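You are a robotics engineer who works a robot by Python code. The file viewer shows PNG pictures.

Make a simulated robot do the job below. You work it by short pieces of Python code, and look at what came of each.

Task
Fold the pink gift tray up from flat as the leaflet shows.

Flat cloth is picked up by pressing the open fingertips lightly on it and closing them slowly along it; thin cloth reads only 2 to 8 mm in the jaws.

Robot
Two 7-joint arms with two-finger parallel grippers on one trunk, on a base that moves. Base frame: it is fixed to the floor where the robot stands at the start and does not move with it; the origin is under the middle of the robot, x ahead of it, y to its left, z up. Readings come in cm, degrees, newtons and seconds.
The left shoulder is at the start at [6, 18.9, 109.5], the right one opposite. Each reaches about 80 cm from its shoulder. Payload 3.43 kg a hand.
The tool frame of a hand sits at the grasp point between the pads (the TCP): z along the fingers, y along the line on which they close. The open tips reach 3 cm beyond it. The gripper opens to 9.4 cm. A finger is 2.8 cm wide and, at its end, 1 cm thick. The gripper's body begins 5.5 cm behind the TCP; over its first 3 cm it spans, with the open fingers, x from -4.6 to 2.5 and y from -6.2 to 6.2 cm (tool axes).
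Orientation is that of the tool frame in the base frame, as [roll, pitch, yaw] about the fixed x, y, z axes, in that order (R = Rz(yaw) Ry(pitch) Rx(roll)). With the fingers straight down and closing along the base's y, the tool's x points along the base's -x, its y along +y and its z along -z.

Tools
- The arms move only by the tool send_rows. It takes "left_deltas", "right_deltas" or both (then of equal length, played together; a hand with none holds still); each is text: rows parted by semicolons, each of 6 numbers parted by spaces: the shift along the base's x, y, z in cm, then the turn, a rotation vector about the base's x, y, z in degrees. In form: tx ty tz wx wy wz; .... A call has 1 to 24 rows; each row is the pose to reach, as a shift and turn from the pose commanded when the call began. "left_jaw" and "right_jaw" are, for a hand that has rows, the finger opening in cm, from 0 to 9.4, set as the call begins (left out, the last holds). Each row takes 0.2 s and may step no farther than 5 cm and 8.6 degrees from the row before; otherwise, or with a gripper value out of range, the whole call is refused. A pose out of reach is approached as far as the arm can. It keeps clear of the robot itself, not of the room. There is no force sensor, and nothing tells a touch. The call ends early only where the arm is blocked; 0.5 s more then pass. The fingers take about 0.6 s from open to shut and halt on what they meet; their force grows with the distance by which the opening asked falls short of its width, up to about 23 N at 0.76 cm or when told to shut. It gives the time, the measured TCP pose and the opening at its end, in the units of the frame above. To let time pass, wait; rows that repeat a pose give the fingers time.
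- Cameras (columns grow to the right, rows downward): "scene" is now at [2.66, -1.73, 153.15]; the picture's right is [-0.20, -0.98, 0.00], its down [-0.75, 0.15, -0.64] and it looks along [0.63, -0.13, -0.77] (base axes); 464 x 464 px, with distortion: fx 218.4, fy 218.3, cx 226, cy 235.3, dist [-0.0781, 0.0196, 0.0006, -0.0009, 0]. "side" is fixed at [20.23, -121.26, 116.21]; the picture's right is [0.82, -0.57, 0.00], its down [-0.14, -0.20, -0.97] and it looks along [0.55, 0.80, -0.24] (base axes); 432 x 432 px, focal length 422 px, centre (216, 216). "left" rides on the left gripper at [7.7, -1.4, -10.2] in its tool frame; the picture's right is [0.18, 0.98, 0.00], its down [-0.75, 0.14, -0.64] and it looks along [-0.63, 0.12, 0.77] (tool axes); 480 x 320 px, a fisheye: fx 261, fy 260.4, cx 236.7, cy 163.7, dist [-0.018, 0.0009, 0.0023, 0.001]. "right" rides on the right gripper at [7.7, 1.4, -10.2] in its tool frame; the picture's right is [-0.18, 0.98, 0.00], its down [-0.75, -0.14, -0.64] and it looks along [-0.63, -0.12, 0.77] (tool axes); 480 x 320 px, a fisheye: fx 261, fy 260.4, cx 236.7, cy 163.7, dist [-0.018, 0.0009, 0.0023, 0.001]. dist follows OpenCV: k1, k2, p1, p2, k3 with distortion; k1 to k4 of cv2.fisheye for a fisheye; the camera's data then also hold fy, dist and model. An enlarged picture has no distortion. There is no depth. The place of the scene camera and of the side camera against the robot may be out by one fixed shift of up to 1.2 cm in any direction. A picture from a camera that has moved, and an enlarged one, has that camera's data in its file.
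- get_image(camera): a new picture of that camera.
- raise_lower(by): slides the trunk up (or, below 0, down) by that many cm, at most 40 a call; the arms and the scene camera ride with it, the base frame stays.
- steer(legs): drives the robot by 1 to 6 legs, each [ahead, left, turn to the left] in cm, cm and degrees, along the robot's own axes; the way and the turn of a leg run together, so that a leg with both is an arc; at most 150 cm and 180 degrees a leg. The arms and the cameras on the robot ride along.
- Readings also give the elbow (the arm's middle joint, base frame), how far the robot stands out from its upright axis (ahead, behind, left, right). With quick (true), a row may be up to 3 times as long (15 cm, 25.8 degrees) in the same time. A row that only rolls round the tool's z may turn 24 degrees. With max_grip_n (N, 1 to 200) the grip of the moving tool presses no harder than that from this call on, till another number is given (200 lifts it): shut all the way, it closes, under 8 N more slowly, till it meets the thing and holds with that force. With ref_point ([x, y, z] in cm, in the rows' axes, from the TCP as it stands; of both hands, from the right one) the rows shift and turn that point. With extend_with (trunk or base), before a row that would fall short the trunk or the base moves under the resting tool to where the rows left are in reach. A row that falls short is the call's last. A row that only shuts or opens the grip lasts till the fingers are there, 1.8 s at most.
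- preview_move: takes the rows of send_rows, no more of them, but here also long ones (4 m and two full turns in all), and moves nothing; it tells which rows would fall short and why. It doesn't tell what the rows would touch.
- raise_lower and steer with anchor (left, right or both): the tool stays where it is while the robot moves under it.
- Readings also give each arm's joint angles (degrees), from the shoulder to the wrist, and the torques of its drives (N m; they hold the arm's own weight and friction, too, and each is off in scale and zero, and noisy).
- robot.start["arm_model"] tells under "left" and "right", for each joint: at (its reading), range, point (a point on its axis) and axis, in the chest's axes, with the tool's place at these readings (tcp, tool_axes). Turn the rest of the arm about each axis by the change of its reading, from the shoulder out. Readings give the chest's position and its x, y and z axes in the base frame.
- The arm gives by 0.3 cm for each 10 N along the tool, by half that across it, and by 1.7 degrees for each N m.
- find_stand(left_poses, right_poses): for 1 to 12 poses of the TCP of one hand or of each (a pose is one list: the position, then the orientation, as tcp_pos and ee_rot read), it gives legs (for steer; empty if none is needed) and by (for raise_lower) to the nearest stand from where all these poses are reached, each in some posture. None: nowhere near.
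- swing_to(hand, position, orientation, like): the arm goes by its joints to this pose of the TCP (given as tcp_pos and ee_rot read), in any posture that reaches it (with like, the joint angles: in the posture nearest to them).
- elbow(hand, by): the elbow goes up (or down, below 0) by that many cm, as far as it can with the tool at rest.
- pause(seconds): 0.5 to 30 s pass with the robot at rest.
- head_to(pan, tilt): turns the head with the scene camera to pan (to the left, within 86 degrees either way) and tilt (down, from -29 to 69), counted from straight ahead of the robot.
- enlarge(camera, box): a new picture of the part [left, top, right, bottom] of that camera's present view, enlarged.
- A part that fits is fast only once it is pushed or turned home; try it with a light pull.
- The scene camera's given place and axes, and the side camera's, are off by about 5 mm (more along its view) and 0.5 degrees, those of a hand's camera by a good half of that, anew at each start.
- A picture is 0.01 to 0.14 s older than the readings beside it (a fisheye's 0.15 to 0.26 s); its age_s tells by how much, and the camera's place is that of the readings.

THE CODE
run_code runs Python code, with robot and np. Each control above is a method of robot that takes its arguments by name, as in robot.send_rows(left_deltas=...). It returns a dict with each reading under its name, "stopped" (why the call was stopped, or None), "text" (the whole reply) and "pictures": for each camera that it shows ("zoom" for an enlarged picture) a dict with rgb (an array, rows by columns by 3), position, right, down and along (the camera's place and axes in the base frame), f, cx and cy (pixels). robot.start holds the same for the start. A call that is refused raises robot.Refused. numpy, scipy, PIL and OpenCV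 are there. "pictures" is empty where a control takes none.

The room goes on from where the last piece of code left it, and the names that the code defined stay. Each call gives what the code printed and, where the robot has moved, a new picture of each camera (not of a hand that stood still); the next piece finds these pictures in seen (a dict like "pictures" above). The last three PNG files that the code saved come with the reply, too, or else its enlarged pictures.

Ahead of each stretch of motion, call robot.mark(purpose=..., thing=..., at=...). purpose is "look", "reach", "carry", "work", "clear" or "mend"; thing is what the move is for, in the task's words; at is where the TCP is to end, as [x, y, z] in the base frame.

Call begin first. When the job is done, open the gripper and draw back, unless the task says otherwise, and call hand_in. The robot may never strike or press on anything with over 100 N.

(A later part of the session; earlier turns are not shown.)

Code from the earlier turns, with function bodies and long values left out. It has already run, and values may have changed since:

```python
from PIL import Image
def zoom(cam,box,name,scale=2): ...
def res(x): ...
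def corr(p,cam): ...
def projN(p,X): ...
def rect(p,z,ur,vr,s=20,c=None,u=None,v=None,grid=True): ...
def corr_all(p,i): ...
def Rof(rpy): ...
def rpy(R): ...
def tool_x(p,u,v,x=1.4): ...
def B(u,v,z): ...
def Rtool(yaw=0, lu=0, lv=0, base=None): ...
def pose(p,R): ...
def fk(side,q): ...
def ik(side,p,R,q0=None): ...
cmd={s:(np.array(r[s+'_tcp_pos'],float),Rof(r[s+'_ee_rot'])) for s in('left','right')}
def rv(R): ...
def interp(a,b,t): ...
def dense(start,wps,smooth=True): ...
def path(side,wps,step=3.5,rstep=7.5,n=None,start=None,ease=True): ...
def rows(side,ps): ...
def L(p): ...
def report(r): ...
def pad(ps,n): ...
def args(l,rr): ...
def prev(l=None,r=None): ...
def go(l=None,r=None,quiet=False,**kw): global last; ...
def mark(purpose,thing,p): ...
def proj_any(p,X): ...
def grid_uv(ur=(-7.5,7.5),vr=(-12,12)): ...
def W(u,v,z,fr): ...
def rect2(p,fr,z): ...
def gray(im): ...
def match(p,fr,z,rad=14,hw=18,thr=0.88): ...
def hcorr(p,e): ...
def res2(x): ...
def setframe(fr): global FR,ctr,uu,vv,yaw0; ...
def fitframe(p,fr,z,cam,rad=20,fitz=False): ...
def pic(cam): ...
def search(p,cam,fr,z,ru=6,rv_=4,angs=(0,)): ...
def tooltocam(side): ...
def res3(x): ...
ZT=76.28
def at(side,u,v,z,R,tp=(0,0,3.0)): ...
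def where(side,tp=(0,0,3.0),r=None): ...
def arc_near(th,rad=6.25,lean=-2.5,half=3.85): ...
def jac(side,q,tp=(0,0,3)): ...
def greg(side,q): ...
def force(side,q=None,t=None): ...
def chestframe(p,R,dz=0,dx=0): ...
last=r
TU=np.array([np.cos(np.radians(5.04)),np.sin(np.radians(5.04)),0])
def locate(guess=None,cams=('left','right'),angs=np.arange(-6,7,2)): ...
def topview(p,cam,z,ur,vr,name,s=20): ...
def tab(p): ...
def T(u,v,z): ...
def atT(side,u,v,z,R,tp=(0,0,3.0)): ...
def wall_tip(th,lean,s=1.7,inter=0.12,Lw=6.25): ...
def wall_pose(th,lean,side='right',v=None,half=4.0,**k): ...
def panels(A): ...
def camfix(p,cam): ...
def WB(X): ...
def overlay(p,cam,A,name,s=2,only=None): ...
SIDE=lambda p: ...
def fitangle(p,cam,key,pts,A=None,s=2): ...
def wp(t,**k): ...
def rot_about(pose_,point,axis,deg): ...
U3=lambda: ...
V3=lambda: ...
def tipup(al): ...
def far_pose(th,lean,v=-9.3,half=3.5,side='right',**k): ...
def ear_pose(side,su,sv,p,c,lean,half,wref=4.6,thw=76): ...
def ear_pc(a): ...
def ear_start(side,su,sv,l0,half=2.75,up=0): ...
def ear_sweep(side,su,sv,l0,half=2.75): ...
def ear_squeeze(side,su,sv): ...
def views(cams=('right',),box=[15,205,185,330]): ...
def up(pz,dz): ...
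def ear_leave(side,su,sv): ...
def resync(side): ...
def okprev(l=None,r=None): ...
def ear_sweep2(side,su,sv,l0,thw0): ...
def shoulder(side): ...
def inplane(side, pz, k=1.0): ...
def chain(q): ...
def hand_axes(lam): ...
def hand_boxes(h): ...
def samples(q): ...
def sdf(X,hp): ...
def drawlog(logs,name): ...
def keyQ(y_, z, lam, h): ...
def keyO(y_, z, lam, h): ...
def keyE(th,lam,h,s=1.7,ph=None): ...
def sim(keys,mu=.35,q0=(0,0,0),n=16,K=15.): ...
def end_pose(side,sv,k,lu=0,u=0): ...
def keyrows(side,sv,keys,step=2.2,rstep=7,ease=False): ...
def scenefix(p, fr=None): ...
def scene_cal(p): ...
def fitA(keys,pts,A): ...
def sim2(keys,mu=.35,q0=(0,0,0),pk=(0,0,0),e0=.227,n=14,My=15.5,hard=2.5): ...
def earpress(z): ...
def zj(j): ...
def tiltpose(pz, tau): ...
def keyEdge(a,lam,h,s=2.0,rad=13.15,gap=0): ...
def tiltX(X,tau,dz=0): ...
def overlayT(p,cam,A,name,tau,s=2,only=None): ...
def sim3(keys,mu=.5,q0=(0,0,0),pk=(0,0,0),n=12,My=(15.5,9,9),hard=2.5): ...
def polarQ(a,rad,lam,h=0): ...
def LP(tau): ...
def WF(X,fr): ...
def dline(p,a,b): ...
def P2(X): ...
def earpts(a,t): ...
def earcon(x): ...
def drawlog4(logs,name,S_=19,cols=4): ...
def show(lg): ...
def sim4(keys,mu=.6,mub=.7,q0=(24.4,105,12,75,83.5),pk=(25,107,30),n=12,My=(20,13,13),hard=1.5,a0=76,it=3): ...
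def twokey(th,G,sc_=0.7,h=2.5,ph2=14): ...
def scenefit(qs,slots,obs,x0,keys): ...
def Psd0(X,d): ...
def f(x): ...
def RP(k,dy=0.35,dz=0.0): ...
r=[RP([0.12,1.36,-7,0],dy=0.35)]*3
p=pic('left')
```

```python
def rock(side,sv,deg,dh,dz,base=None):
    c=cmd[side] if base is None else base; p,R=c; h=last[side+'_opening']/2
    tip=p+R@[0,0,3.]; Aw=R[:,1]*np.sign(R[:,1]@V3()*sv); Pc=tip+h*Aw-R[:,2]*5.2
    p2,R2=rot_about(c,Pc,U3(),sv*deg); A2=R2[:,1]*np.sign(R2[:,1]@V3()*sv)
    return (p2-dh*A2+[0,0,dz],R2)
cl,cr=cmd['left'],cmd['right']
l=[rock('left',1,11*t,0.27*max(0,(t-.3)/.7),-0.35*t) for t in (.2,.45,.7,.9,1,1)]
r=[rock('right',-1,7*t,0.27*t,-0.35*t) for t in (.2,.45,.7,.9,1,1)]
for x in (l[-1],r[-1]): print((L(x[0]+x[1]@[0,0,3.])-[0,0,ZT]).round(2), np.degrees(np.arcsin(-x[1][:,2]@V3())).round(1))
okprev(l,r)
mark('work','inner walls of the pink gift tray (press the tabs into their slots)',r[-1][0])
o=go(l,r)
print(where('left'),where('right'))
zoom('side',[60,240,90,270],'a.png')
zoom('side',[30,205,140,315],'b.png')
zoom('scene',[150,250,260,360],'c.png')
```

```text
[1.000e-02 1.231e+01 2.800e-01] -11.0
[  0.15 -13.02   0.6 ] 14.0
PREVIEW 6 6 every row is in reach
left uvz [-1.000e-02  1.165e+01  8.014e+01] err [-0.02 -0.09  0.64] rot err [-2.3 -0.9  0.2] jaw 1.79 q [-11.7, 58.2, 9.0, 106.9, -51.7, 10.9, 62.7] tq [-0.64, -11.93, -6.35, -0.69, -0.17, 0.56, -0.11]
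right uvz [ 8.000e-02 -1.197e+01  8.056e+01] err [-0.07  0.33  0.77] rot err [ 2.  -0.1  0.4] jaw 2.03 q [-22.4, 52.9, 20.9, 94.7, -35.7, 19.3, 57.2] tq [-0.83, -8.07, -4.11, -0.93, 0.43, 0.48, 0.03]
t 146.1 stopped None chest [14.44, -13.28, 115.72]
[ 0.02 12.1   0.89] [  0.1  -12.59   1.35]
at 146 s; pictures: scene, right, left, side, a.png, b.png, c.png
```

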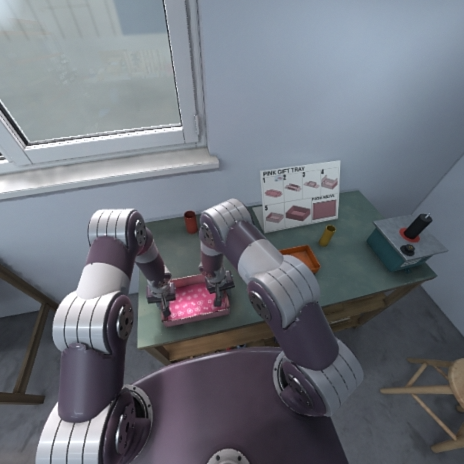

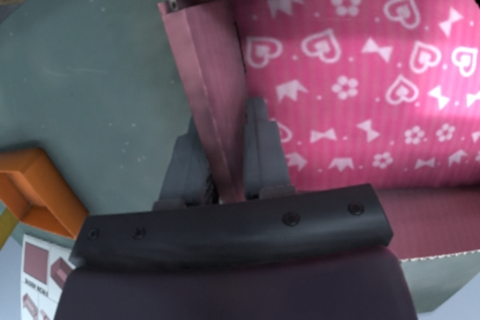

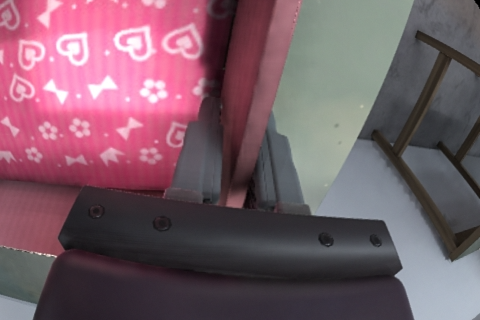

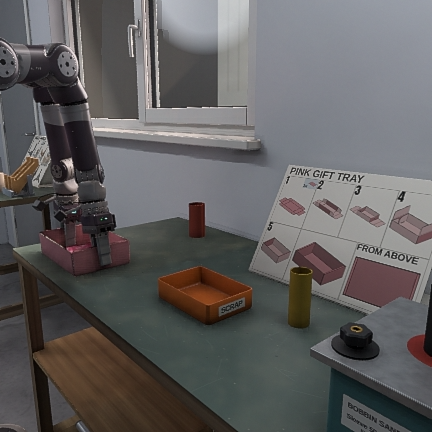

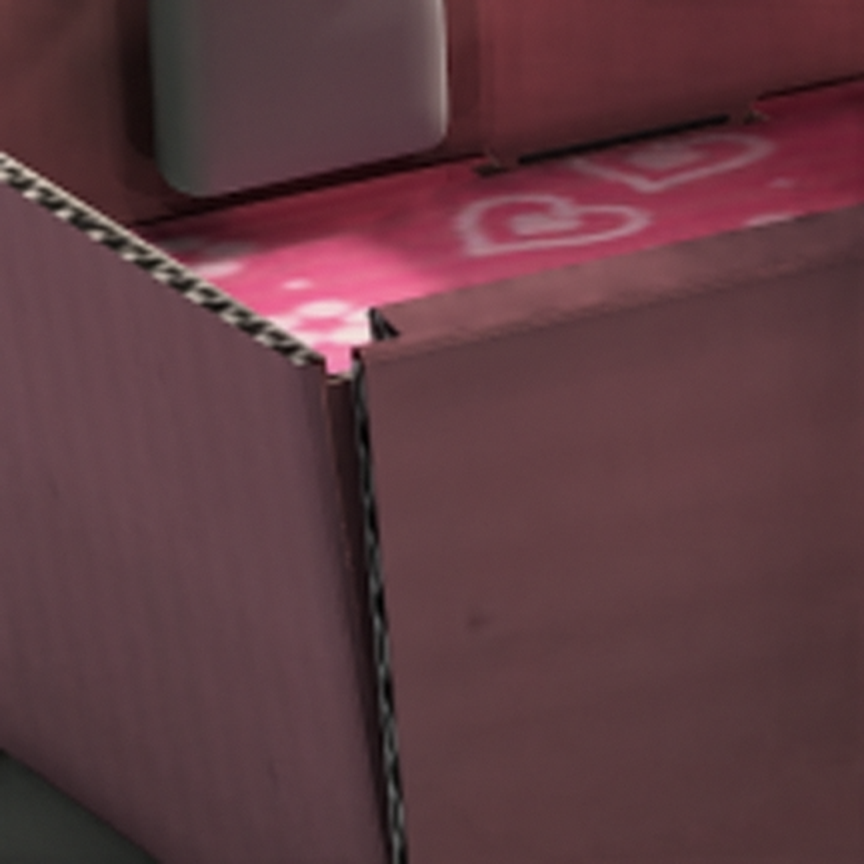

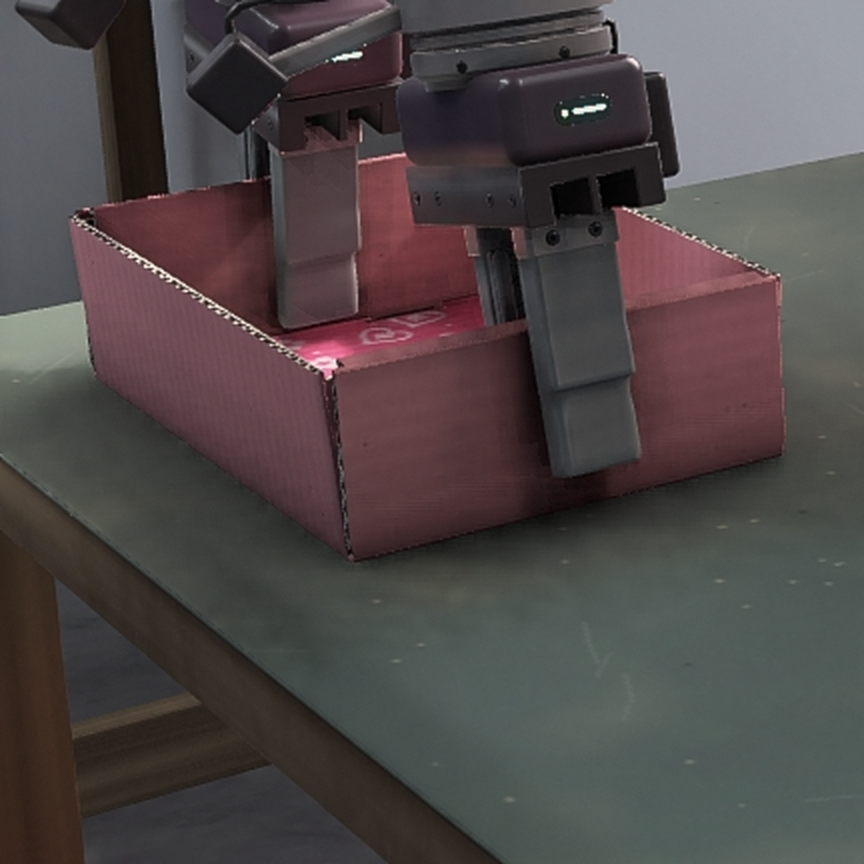

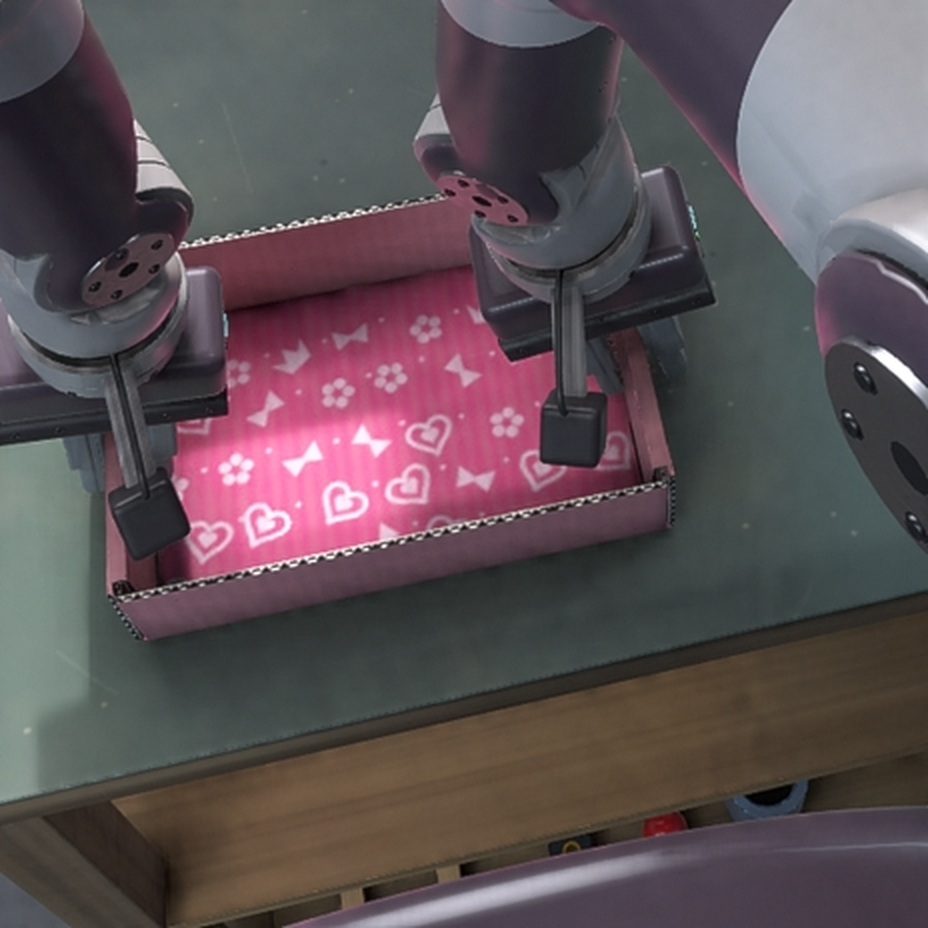

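```python
pzR=zoom('side',[66,244,80,258],'a.png'); pzL=zoom('side',[35,225,49,239],'b.png')
for nm,pz_,sv in (('R',pzR,-1),('L',pzL,1)):
    q_=camfix(pz_,'side'); P=lambda u,y,z:(np.array(proj_any(q_,WB([u,sv*(12.15+y),z-.15])))+.5)*2
    o_=P(-7.85,0,6.4); print(nm,'outer top mid',o_.round(),'outer face',(P(-7.85,.15,6.4)-o_).round(),'inner face',(P(-7.85,-.15,6.4)-o_).round(),'1cm up',(P(-7.85,0,7.4)-o_).round())
    for psi in (0,10,20,30):
        a=np.radians(psi); c2=np.array([-.65*np.cos(a),6.4+.65*np.sin(a)]); n=.15*np.array([np.sin(a),np.cos(a)])
        print('  ',psi,'strip top at crease 2',(P(-7.45,*(c2+n))-o_).round(),'crease 2',(P(-7.45,*c2)-o_).round(),'inner face top',(P(-7.45,*(c2+[-.15,0]))-o_).round(),'strip top at crease 1',(P(-7.45,*(np.array([0,6.4])+n))-o_).round())
zoom('right',[150,0,220,60],'c.png')
```

```text
R outer top mid [384. 482.] outer face [7. 5.] inner face [-7. -5.] 1cm up [ -11. -123.]
   0 strip top at crease 2 [ 17. -49.] crease 2 [ 18. -31.] inner face top [ 11. -36.] strip top at crease 1 [ 49. -29.]
   10 strip top at crease 2 [ 17. -62.] crease 2 [ 18. -44.] inner face top [ 10. -49.] strip top at crease 1 [ 50. -28.]
   20 strip top at crease 2 [ 19. -72.] crease 2 [ 18. -57.] inner face top [ 11. -62.] strip top at crease 1 [ 51. -26.]
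   30 strip top at crease 2 [ 22. -81.] crease 2 [ 19. -68.] inner face top [ 12. -73.] strip top at crease 1 [ 53. -24.]
L outer top mid [356. 432.] outer face [-5. -3.] inner face [5. 3.] 1cm up [ -11. -106.]
   0 strip top at crease 2 [67. -9.] crease 2 [69.  7.] inner face top [74. 11.] strip top at crease 1 [ 43. -24.]
   10 strip top at crease 2 [ 64. -21.] crease 2 [67. -5.] inner face top [72. -1.] strip top at crease 1 [ 42. -24.]
   20 strip top at crease 2 [ 61. -33.] crease 2 [ 65. -17.] inner face top [ 70. -14.] strip top at crease 1 [ 42. -24.]
   30 strip top at crease 2 [ 58. -45.] crease 2 [ 62. -29.] inner face top [ 67. -26.] strip top at crease 1 [ 41. -23.]
at 146 s; pictures: a.png, b.png, c.png
```

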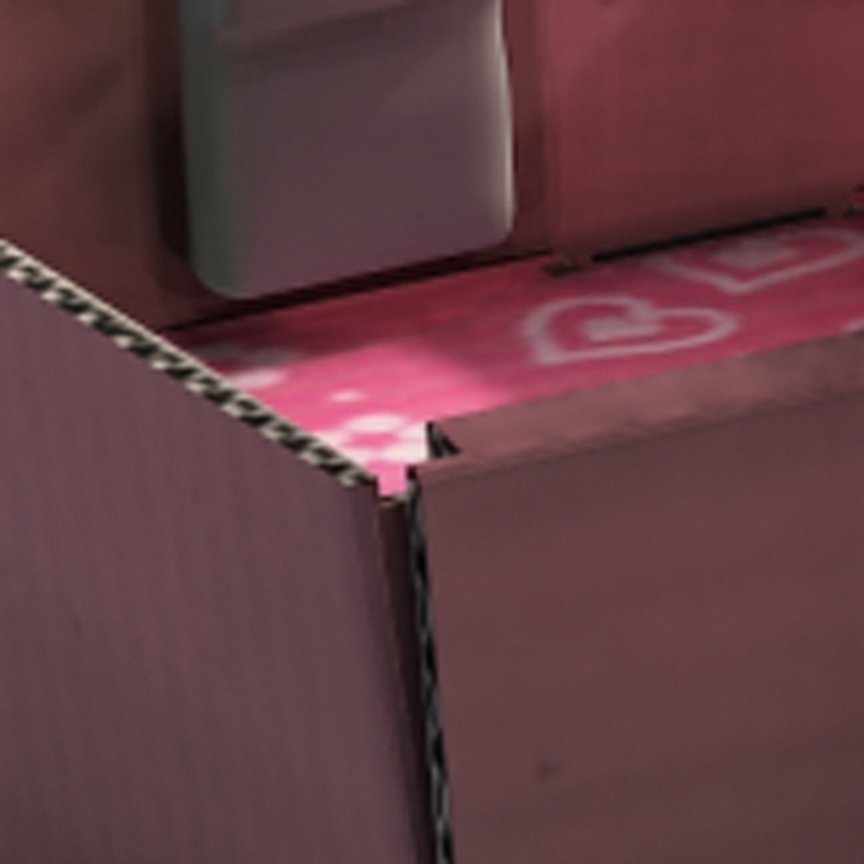

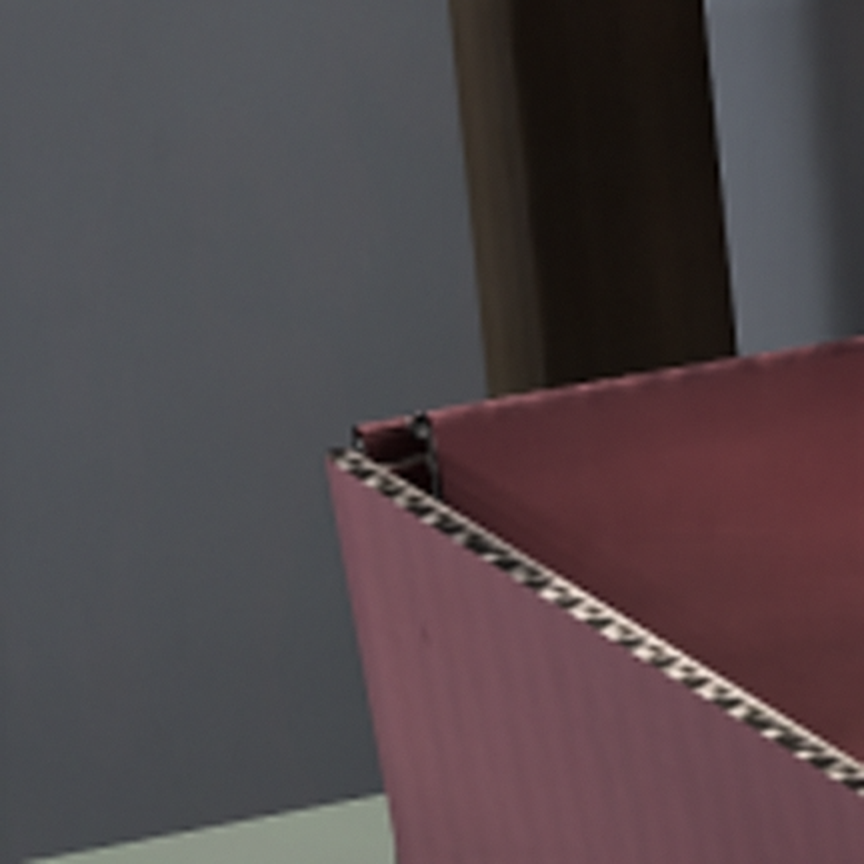

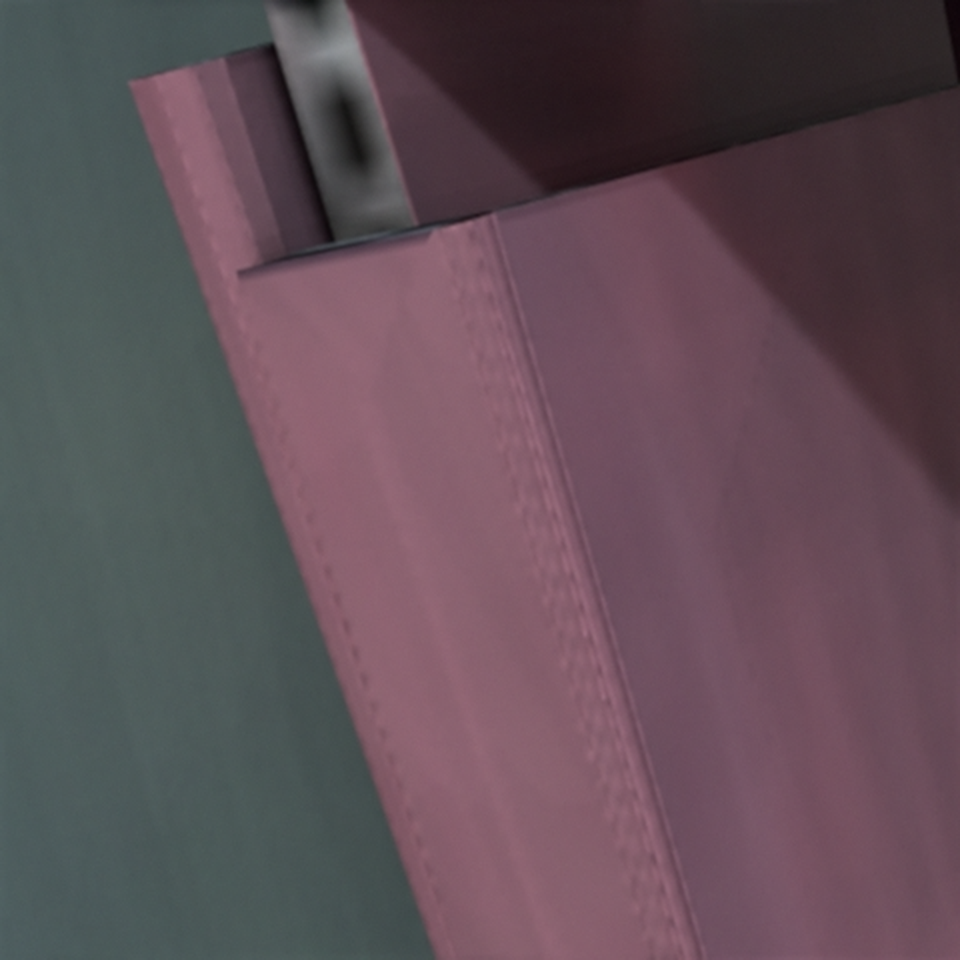

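```python
def LK(y_,z,lam=0): return at('left',0,11.8+y_+0.35,z-0.15,Rtool(0,0,lam))
def RK(y_,z,lam=0): return at('right',0.2,-12.22-y_-0.32,z-0.15,Rtool(0,0,-lam))
ks=[(-0.33,4.2),(-0.35,6.2),(-0.6,7.4),(-1.5,7.7),(-2.4,7.4),(-2.6,6.8),(-2.6,6.2),(-2.6,5.7),(-2.6,5.35),(-2.6,5.35)]
l=[interp(cmd['left'],LK(*ks[0]),t) for t in (.25,.62)]+[LK(*k) for k in ks]
r=[interp(cmd['right'],RK(*ks[0]),t) for t in (.25,.62)]+[RK(*k) for k in ks]
okprev(l,r)
mark('work','tops of both end walls of the pink gift tray (press them down)',r[-1][0])
o=go(l,r,left_jaw=3.0,right_jaw=3.0)
print(where('left'),where('right'))
zoom('side',[66,238,98,270],'a.png'); zoom('side',[35,225,49,239],'b.png')
zoom('side',[30,205,140,315],'c.png')
```

```text
PREVIEW 12 12 every row is in reach
left uvz [ 0.19  9.13 85.51] err [ 0.19 -0.22  1.23] rot err [ 0.8 -0.6 -0. ] jaw 2.99 q [-11.0, 56.6, -6.2, 119.8, -5.4, 9.4, 15.6] tq [0.03, -7.16, -2.95, 1.04, 0.31, -0.22, -0.06]
right uvz [ 4.000e-02 -9.460e+00  8.547e+01] err [-0.11  0.5   1.21] rot err [-0.9 -0.1  0.3] jaw 3.05 q [-20.0, 47.9, 12.6, 105.2, -3.4, 14.7, 23.7] tq [-0.02, -5.21, -2.23, -0.59, 0.12, -0.25, -0.06]
t 148.7 stopped None chest [14.22, -13.16, 115.76]
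[0.22 9.17 6.23] [ 0.04 -9.51  6.19]
at 149 s; pictures: scene, right, left, side, a.png, b.png, c.png
```

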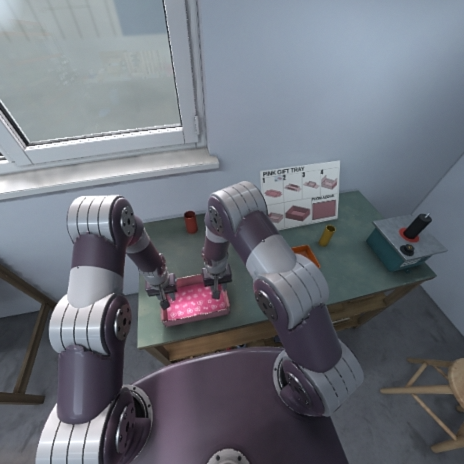

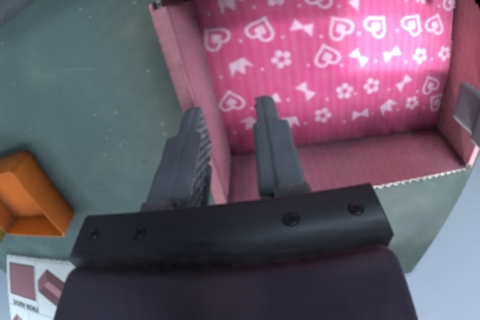

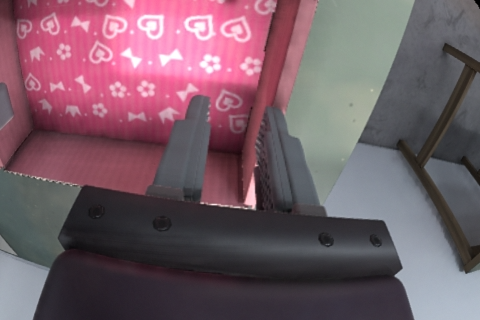

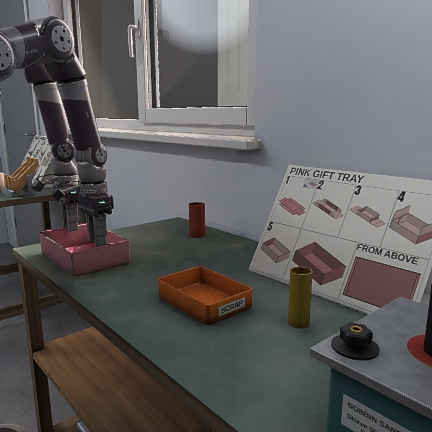

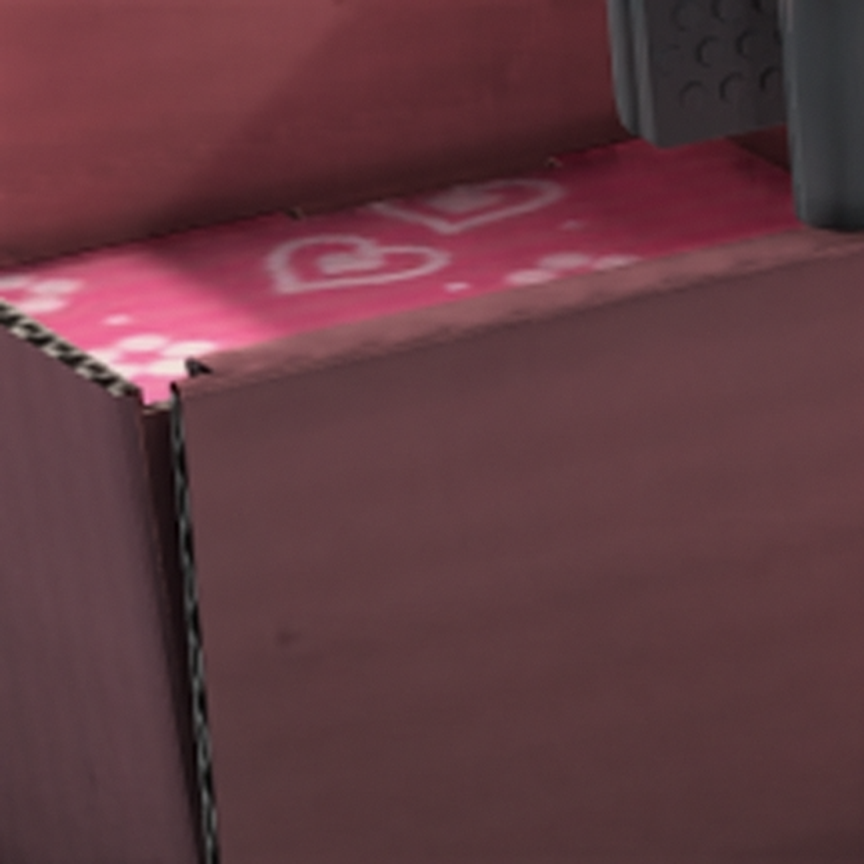

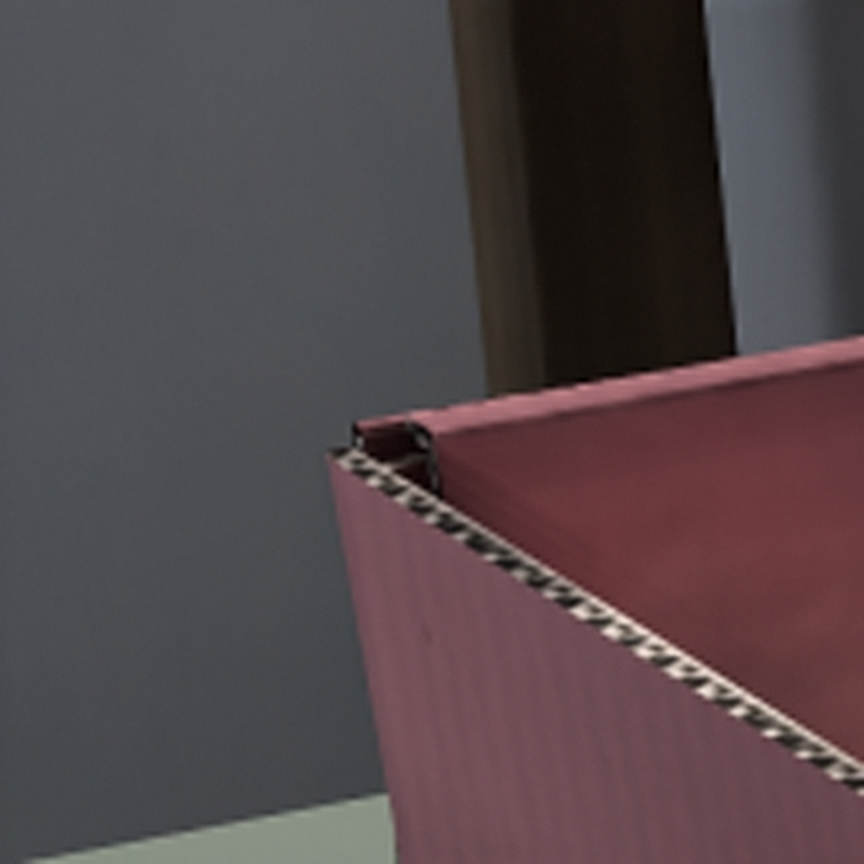

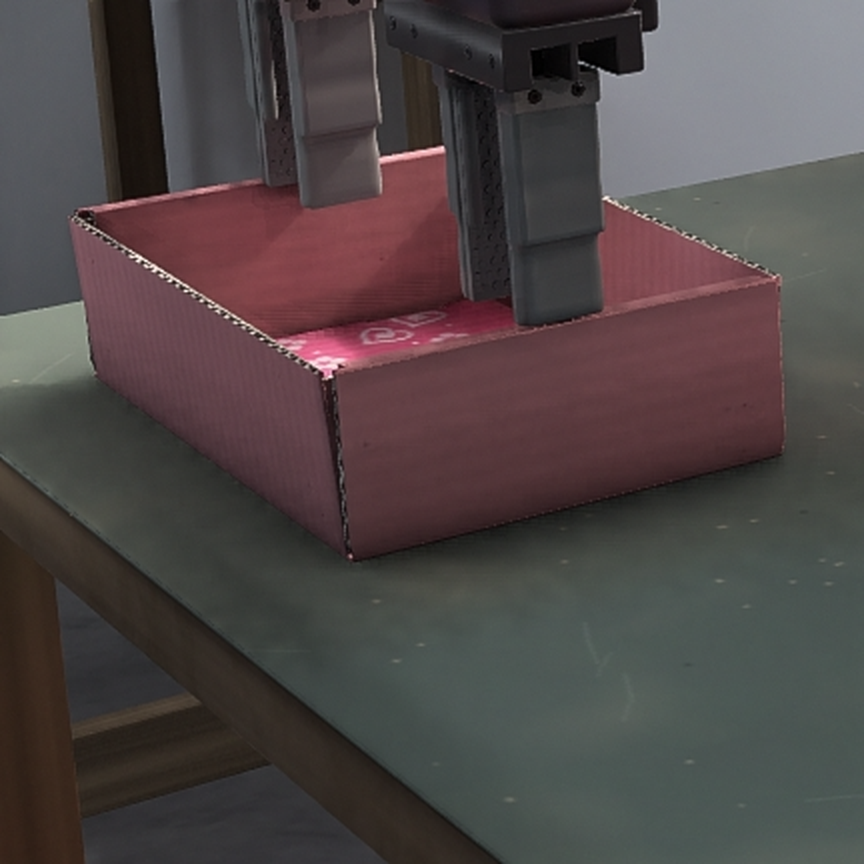

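```python
zoom('left',[0,0,150,150],'a.png'); zoom('right',[330,0,480,150],'b.png'); zoom('right',[130,0,280,150],'c.png')
print(tab(B(0,0,0)))
```

```text
[-13.75   3.34]
at 149 s; pictures: a.png, b.png, c.png
```

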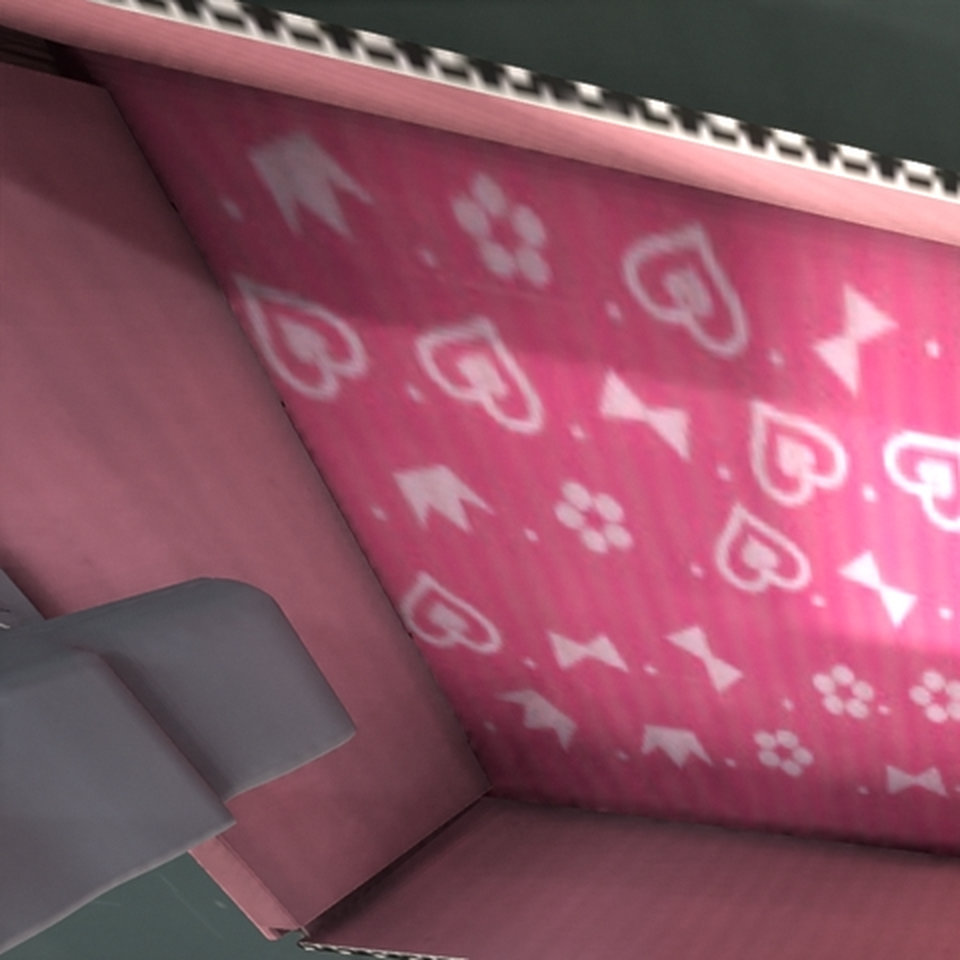

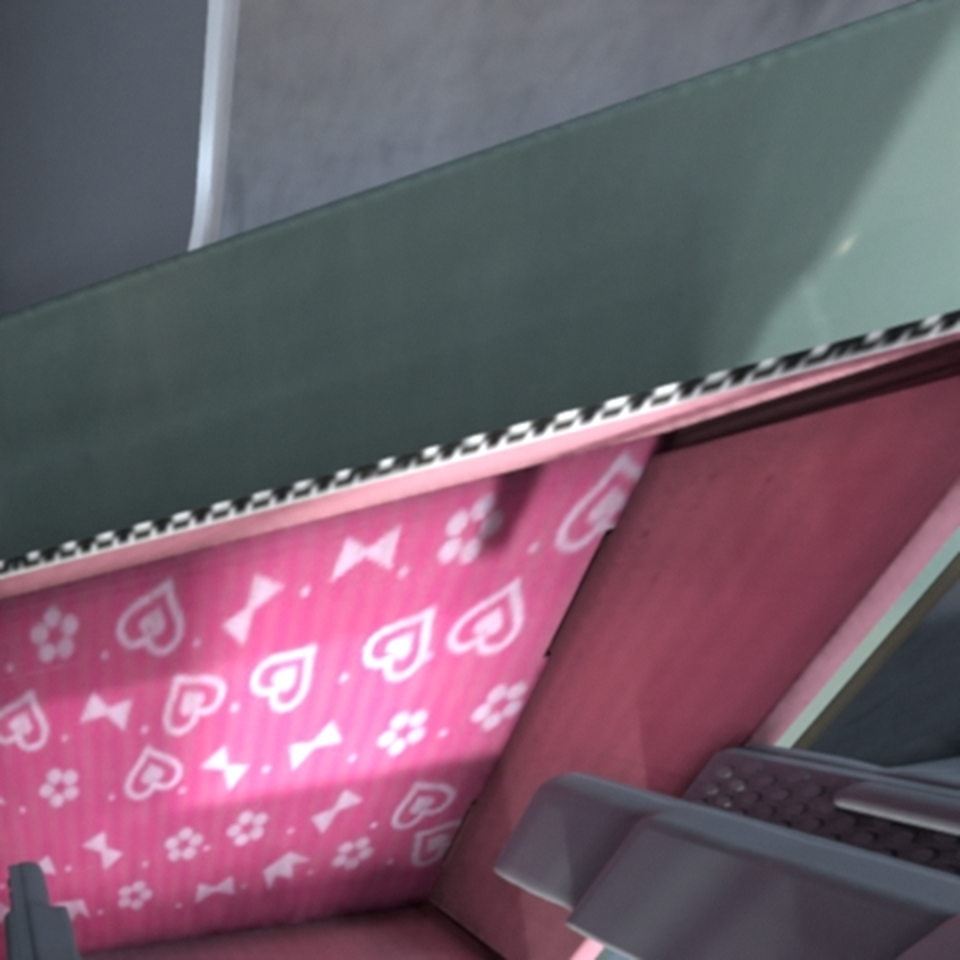

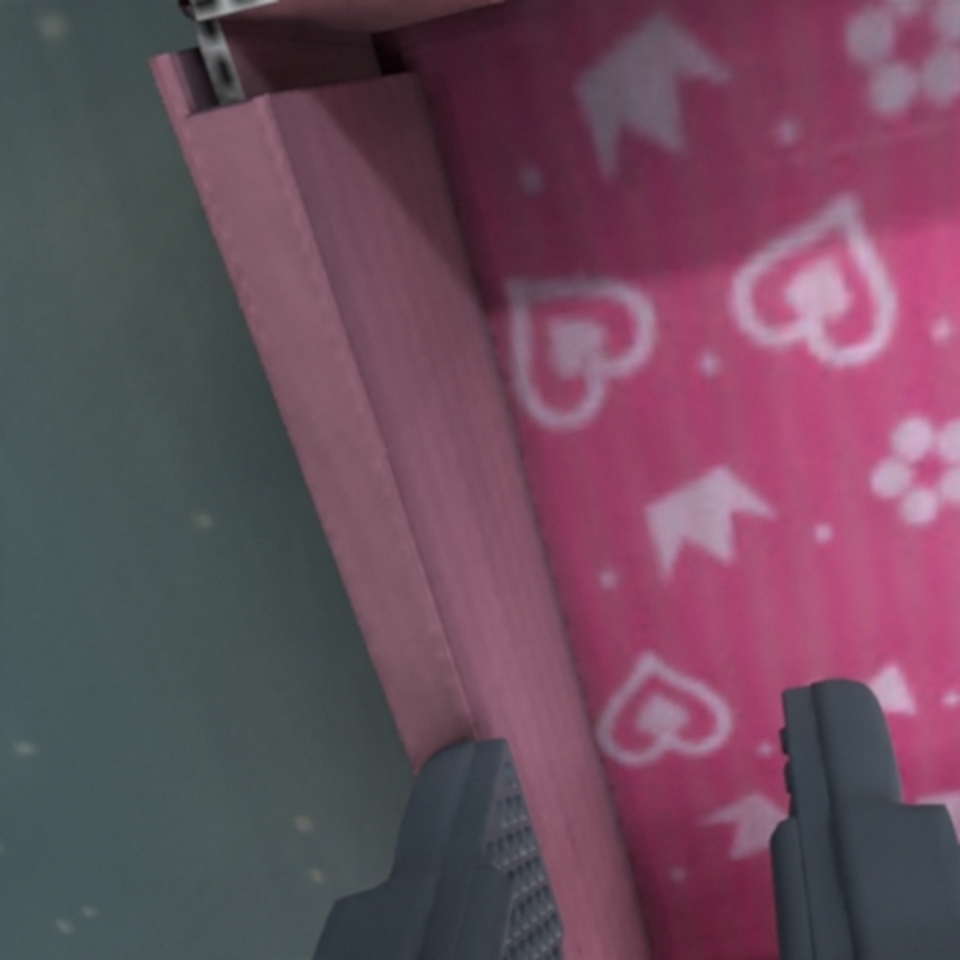

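```python
ks=[(-2.6,6.2),(-2.7,7.0),(-3.2,7.5)]
l=[LK(*k) for k in ks]; r=[RK(*k) for k in ks]
okprev(l,r)
mark('clear','pink gift tray',r[-1][0])
o=go(l,r)
print(where('left'),where('right'))
zoom('side',[66,238,98,270],'a.png'); zoom('left',[0,0,150,150],'b.png'); zoom('right',[330,0,480,150],'c.png')
```

```text
PREVIEW 3 3 every row is in reach
left uvz [ 0.16  8.79 86.73] err [0.16 0.04 0.3 ] rot err [ 0.2 -0.5  0.1] jaw 3.01 q [-11.6, 54.0, -6.5, 121.1, -1.6, 10.9, 12.5] tq [-0.05, -15.23, -8.05, -0.52, 0.12, -0.02, 0.06]
right uvz [-0.09 -9.   86.79] err [-0.23  0.36  0.38] rot err [-0.3  0.2  0.3] jaw 3.04 q [-20.5, 45.2, 12.3, 106.9, -0.6, 15.9, 21.5] tq [0.18, -13.04, -7.15, -2.17, 0.07, -0.02, -0.05]
t 150.3 stopped None chest [14.76, -13.06, 115.55]
[0.18 8.8  7.45] [-0.1  -9.02  7.51]
at 150 s; pictures: scene, right, left, side, a.png, b.png, c.png
```

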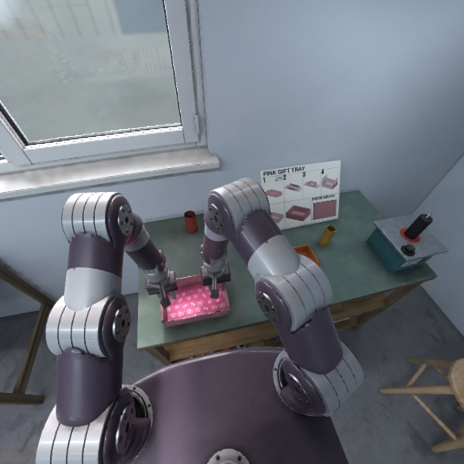

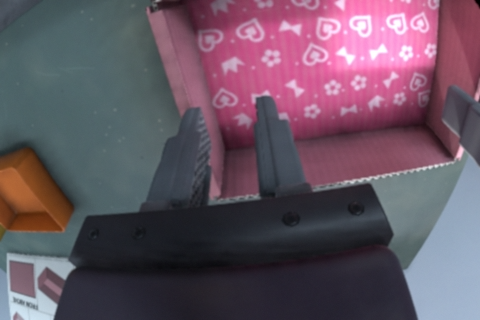

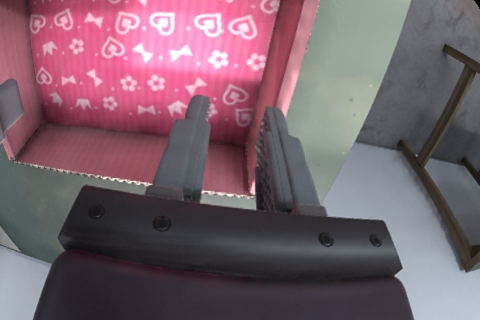

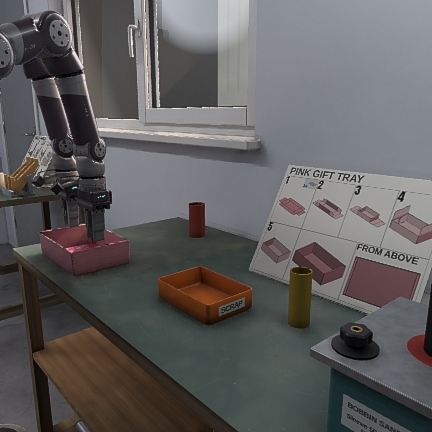

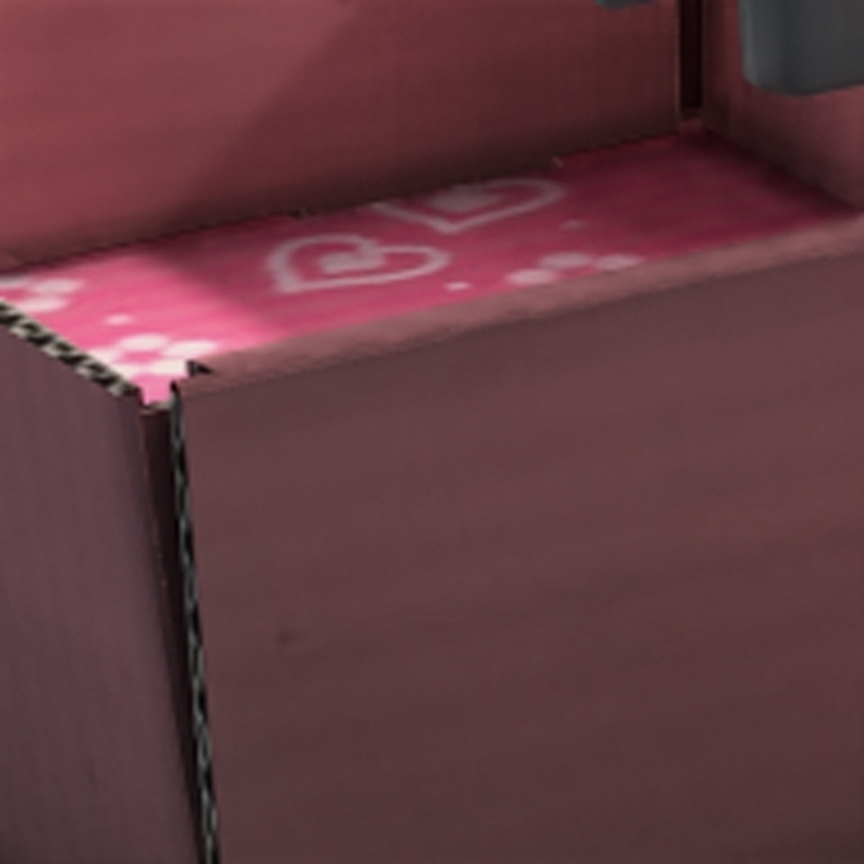

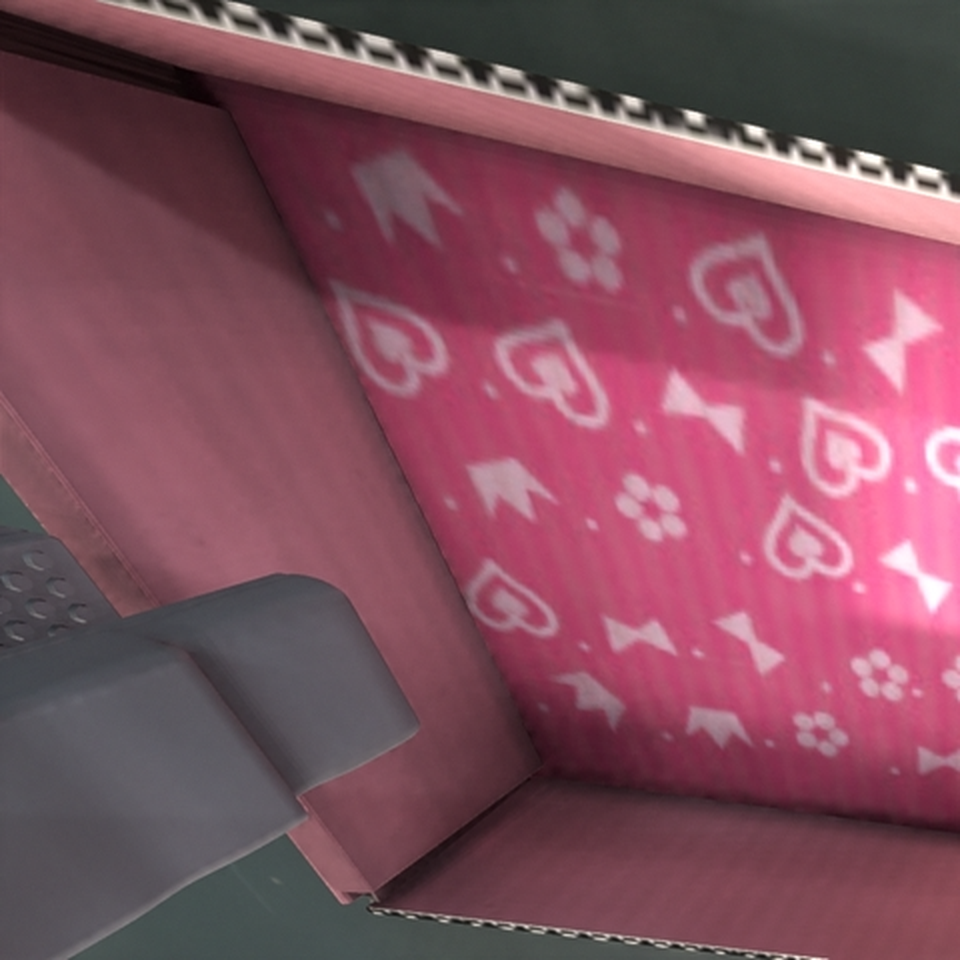

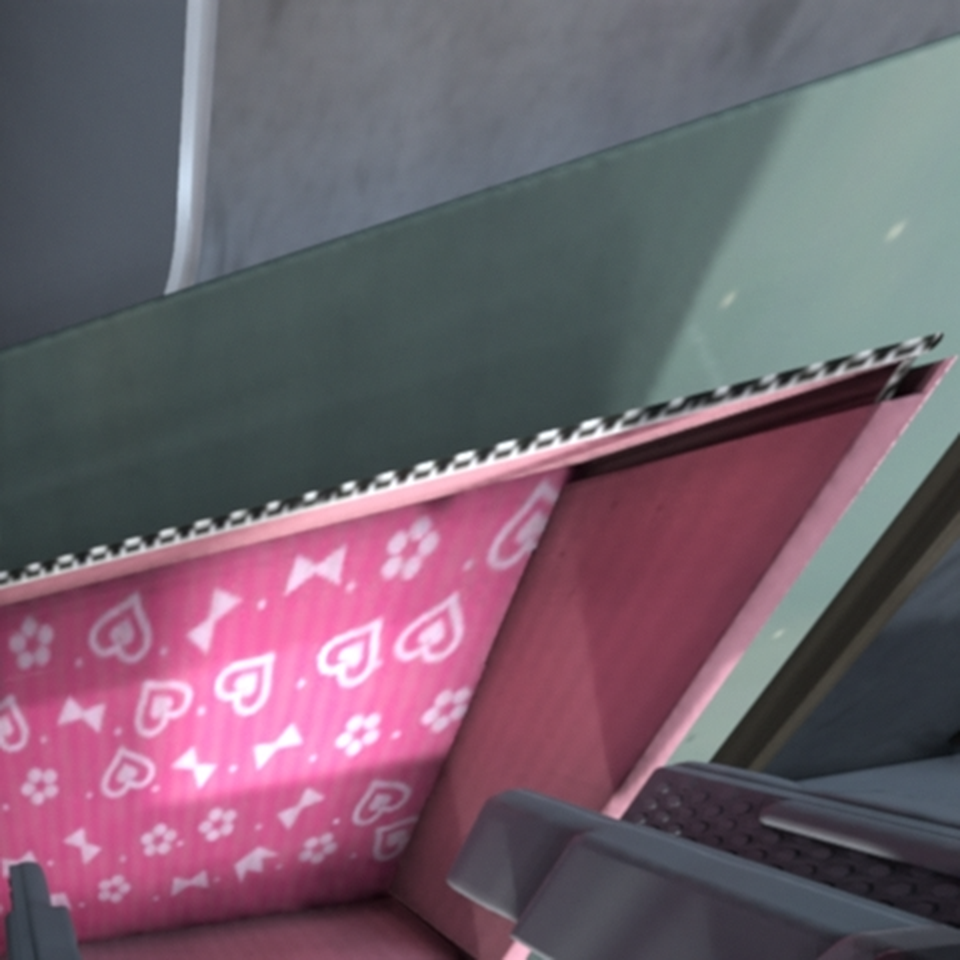

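```python
print(np.degrees(np.arctan2(TU[1],TU[0])))
def sh(pz,du,dv=0): return (pz[0]+du*U3()+dv*V3(),pz[1])
def wp(K): return [sh(K(-4.1,7.2),1.0),sh(K(-4.1,4.0),4.6),sh(K(-4.1,3.8),6.5),sh(K(-4.1,3.8),19.3)]
l=path('left',wp(LK),step=2.0,n=12); r=path('right',wp(RK),step=2.0,n=12)
okprev(l,r)
mark('mend','pink gift tray (slide it back from the bench edge)',r[-1][0])
o=go(l,r)
print(where('left'),where('right'))
zoom('side',[60,180,200,320],'a.png')
```

```text
5.04
PREVIEW 12 12 every row is in reach
left uvz [19.42  7.92 82.76] err [0.12 0.07 0.03] rot err [ 0.2 -0.4  0.1] jaw 3.01 q [-8.7, 87.0, -16.3, 59.8, -0.4, 49.0, 8.3] tq [-0.22, -20.53, -11.24, -3.07, 0.12, -0.08, 0.03]
right uvz [19.4  -8.14 82.94] err [-0.05  0.33  0.23] rot err [-0.3  0.4  0.4] jaw 3.04 q [-14.2, 84.3, -5.9, 48.2, -0.2, 53.6, 14.7] tq [-0.14, -18.28, -9.78, -4.58, 0.0, -0.05, -0.02]
t 153.2 stopped None chest [14.84, -13.13, 115.72]
[19.44  7.93  3.48] [19.38 -8.15  3.66]
at 153 s; pictures: scene, right, left, side, a.png
```

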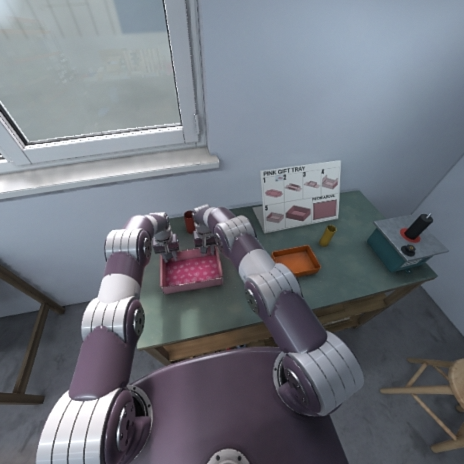

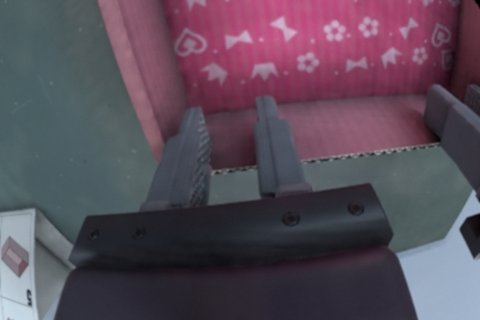

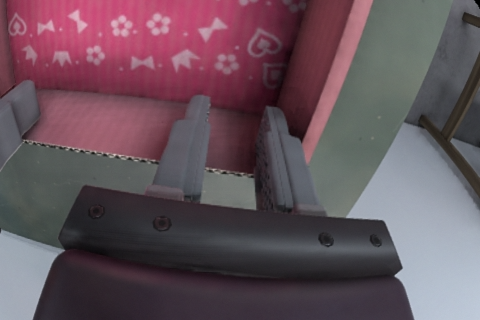

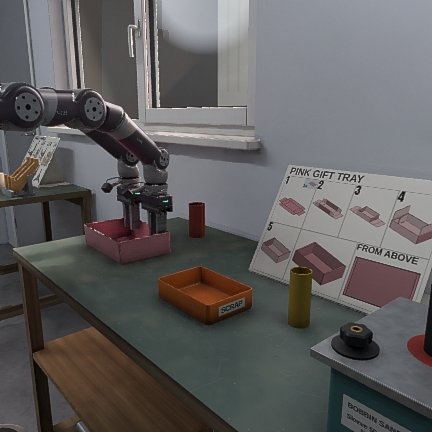

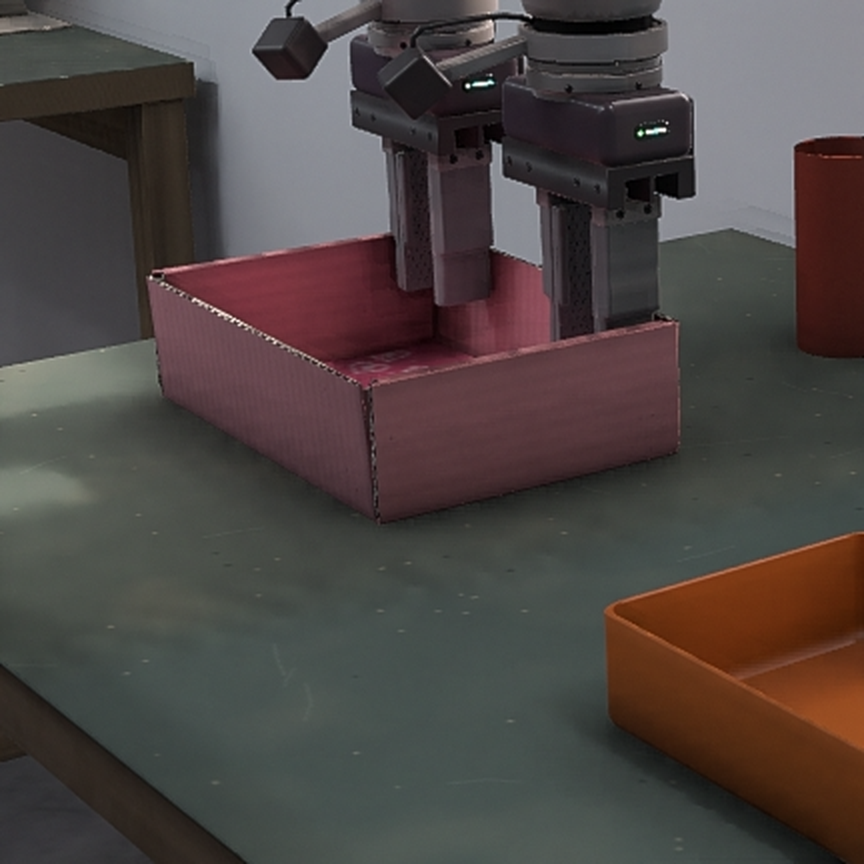

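```python
l=path('left',[sh(LK(-4.1,5.5),18.0),sh(LK(-3.8,9.5),16.0)],step=3.0); r=path('right',[sh(RK(-4.1,5.5),18.0),sh(RK(-3.8,9.5),16.0)],step=3.0)
endl,endr=sh(LK(7,21),5),sh(RK(7,21),5)
okprev(l,r)
mark('clear','pink gift tray',endr[0])
o=go(l,r,quiet=True)
l=path('left',[endl],step=3.8); r=path('right',[endr],step=3.8)
okprev(l,r)
o=go(l,r,left_jaw=8,right_jaw=8)
zoom('side',[70,195,190,315],'a.png')
zoom('scene',[145,230,240,325],'b.png')
zoom('side',[245,160,432,347],'c.png')
```

```text
PREVIEW 4 4 every row is in reach
PREVIEW 7 7 every row is in reach
left uvz [  5.03  18.93 100.27] err [ 0.03 -0.02  0.34] rot err [-0.1 -0.6  0.1] jaw 8.02 q [4.5, 39.9, -11.2, 113.6, 0.0, 37.0, -5.1] tq [-0.48, -14.07, -8.89, -3.05, 0.13, 0.03, 0.08]
right uvz [  4.88 -19.4  100.36] err [-0.26  0.17  0.45] rot err [-0.1 -0.   0.3] jaw 7.99 q [-3.6, 30.5, 5.9, 105.5, -0.1, 37.9, 4.0] tq [-0.41, -11.62, -8.16, -4.17, -0.03, 0.05, 0.01]
t 156.3 stopped None chest [14.56, -13.08, 115.51]
at 156 s; pictures: scene, right, left, side, a.png, b.png, c.png
```

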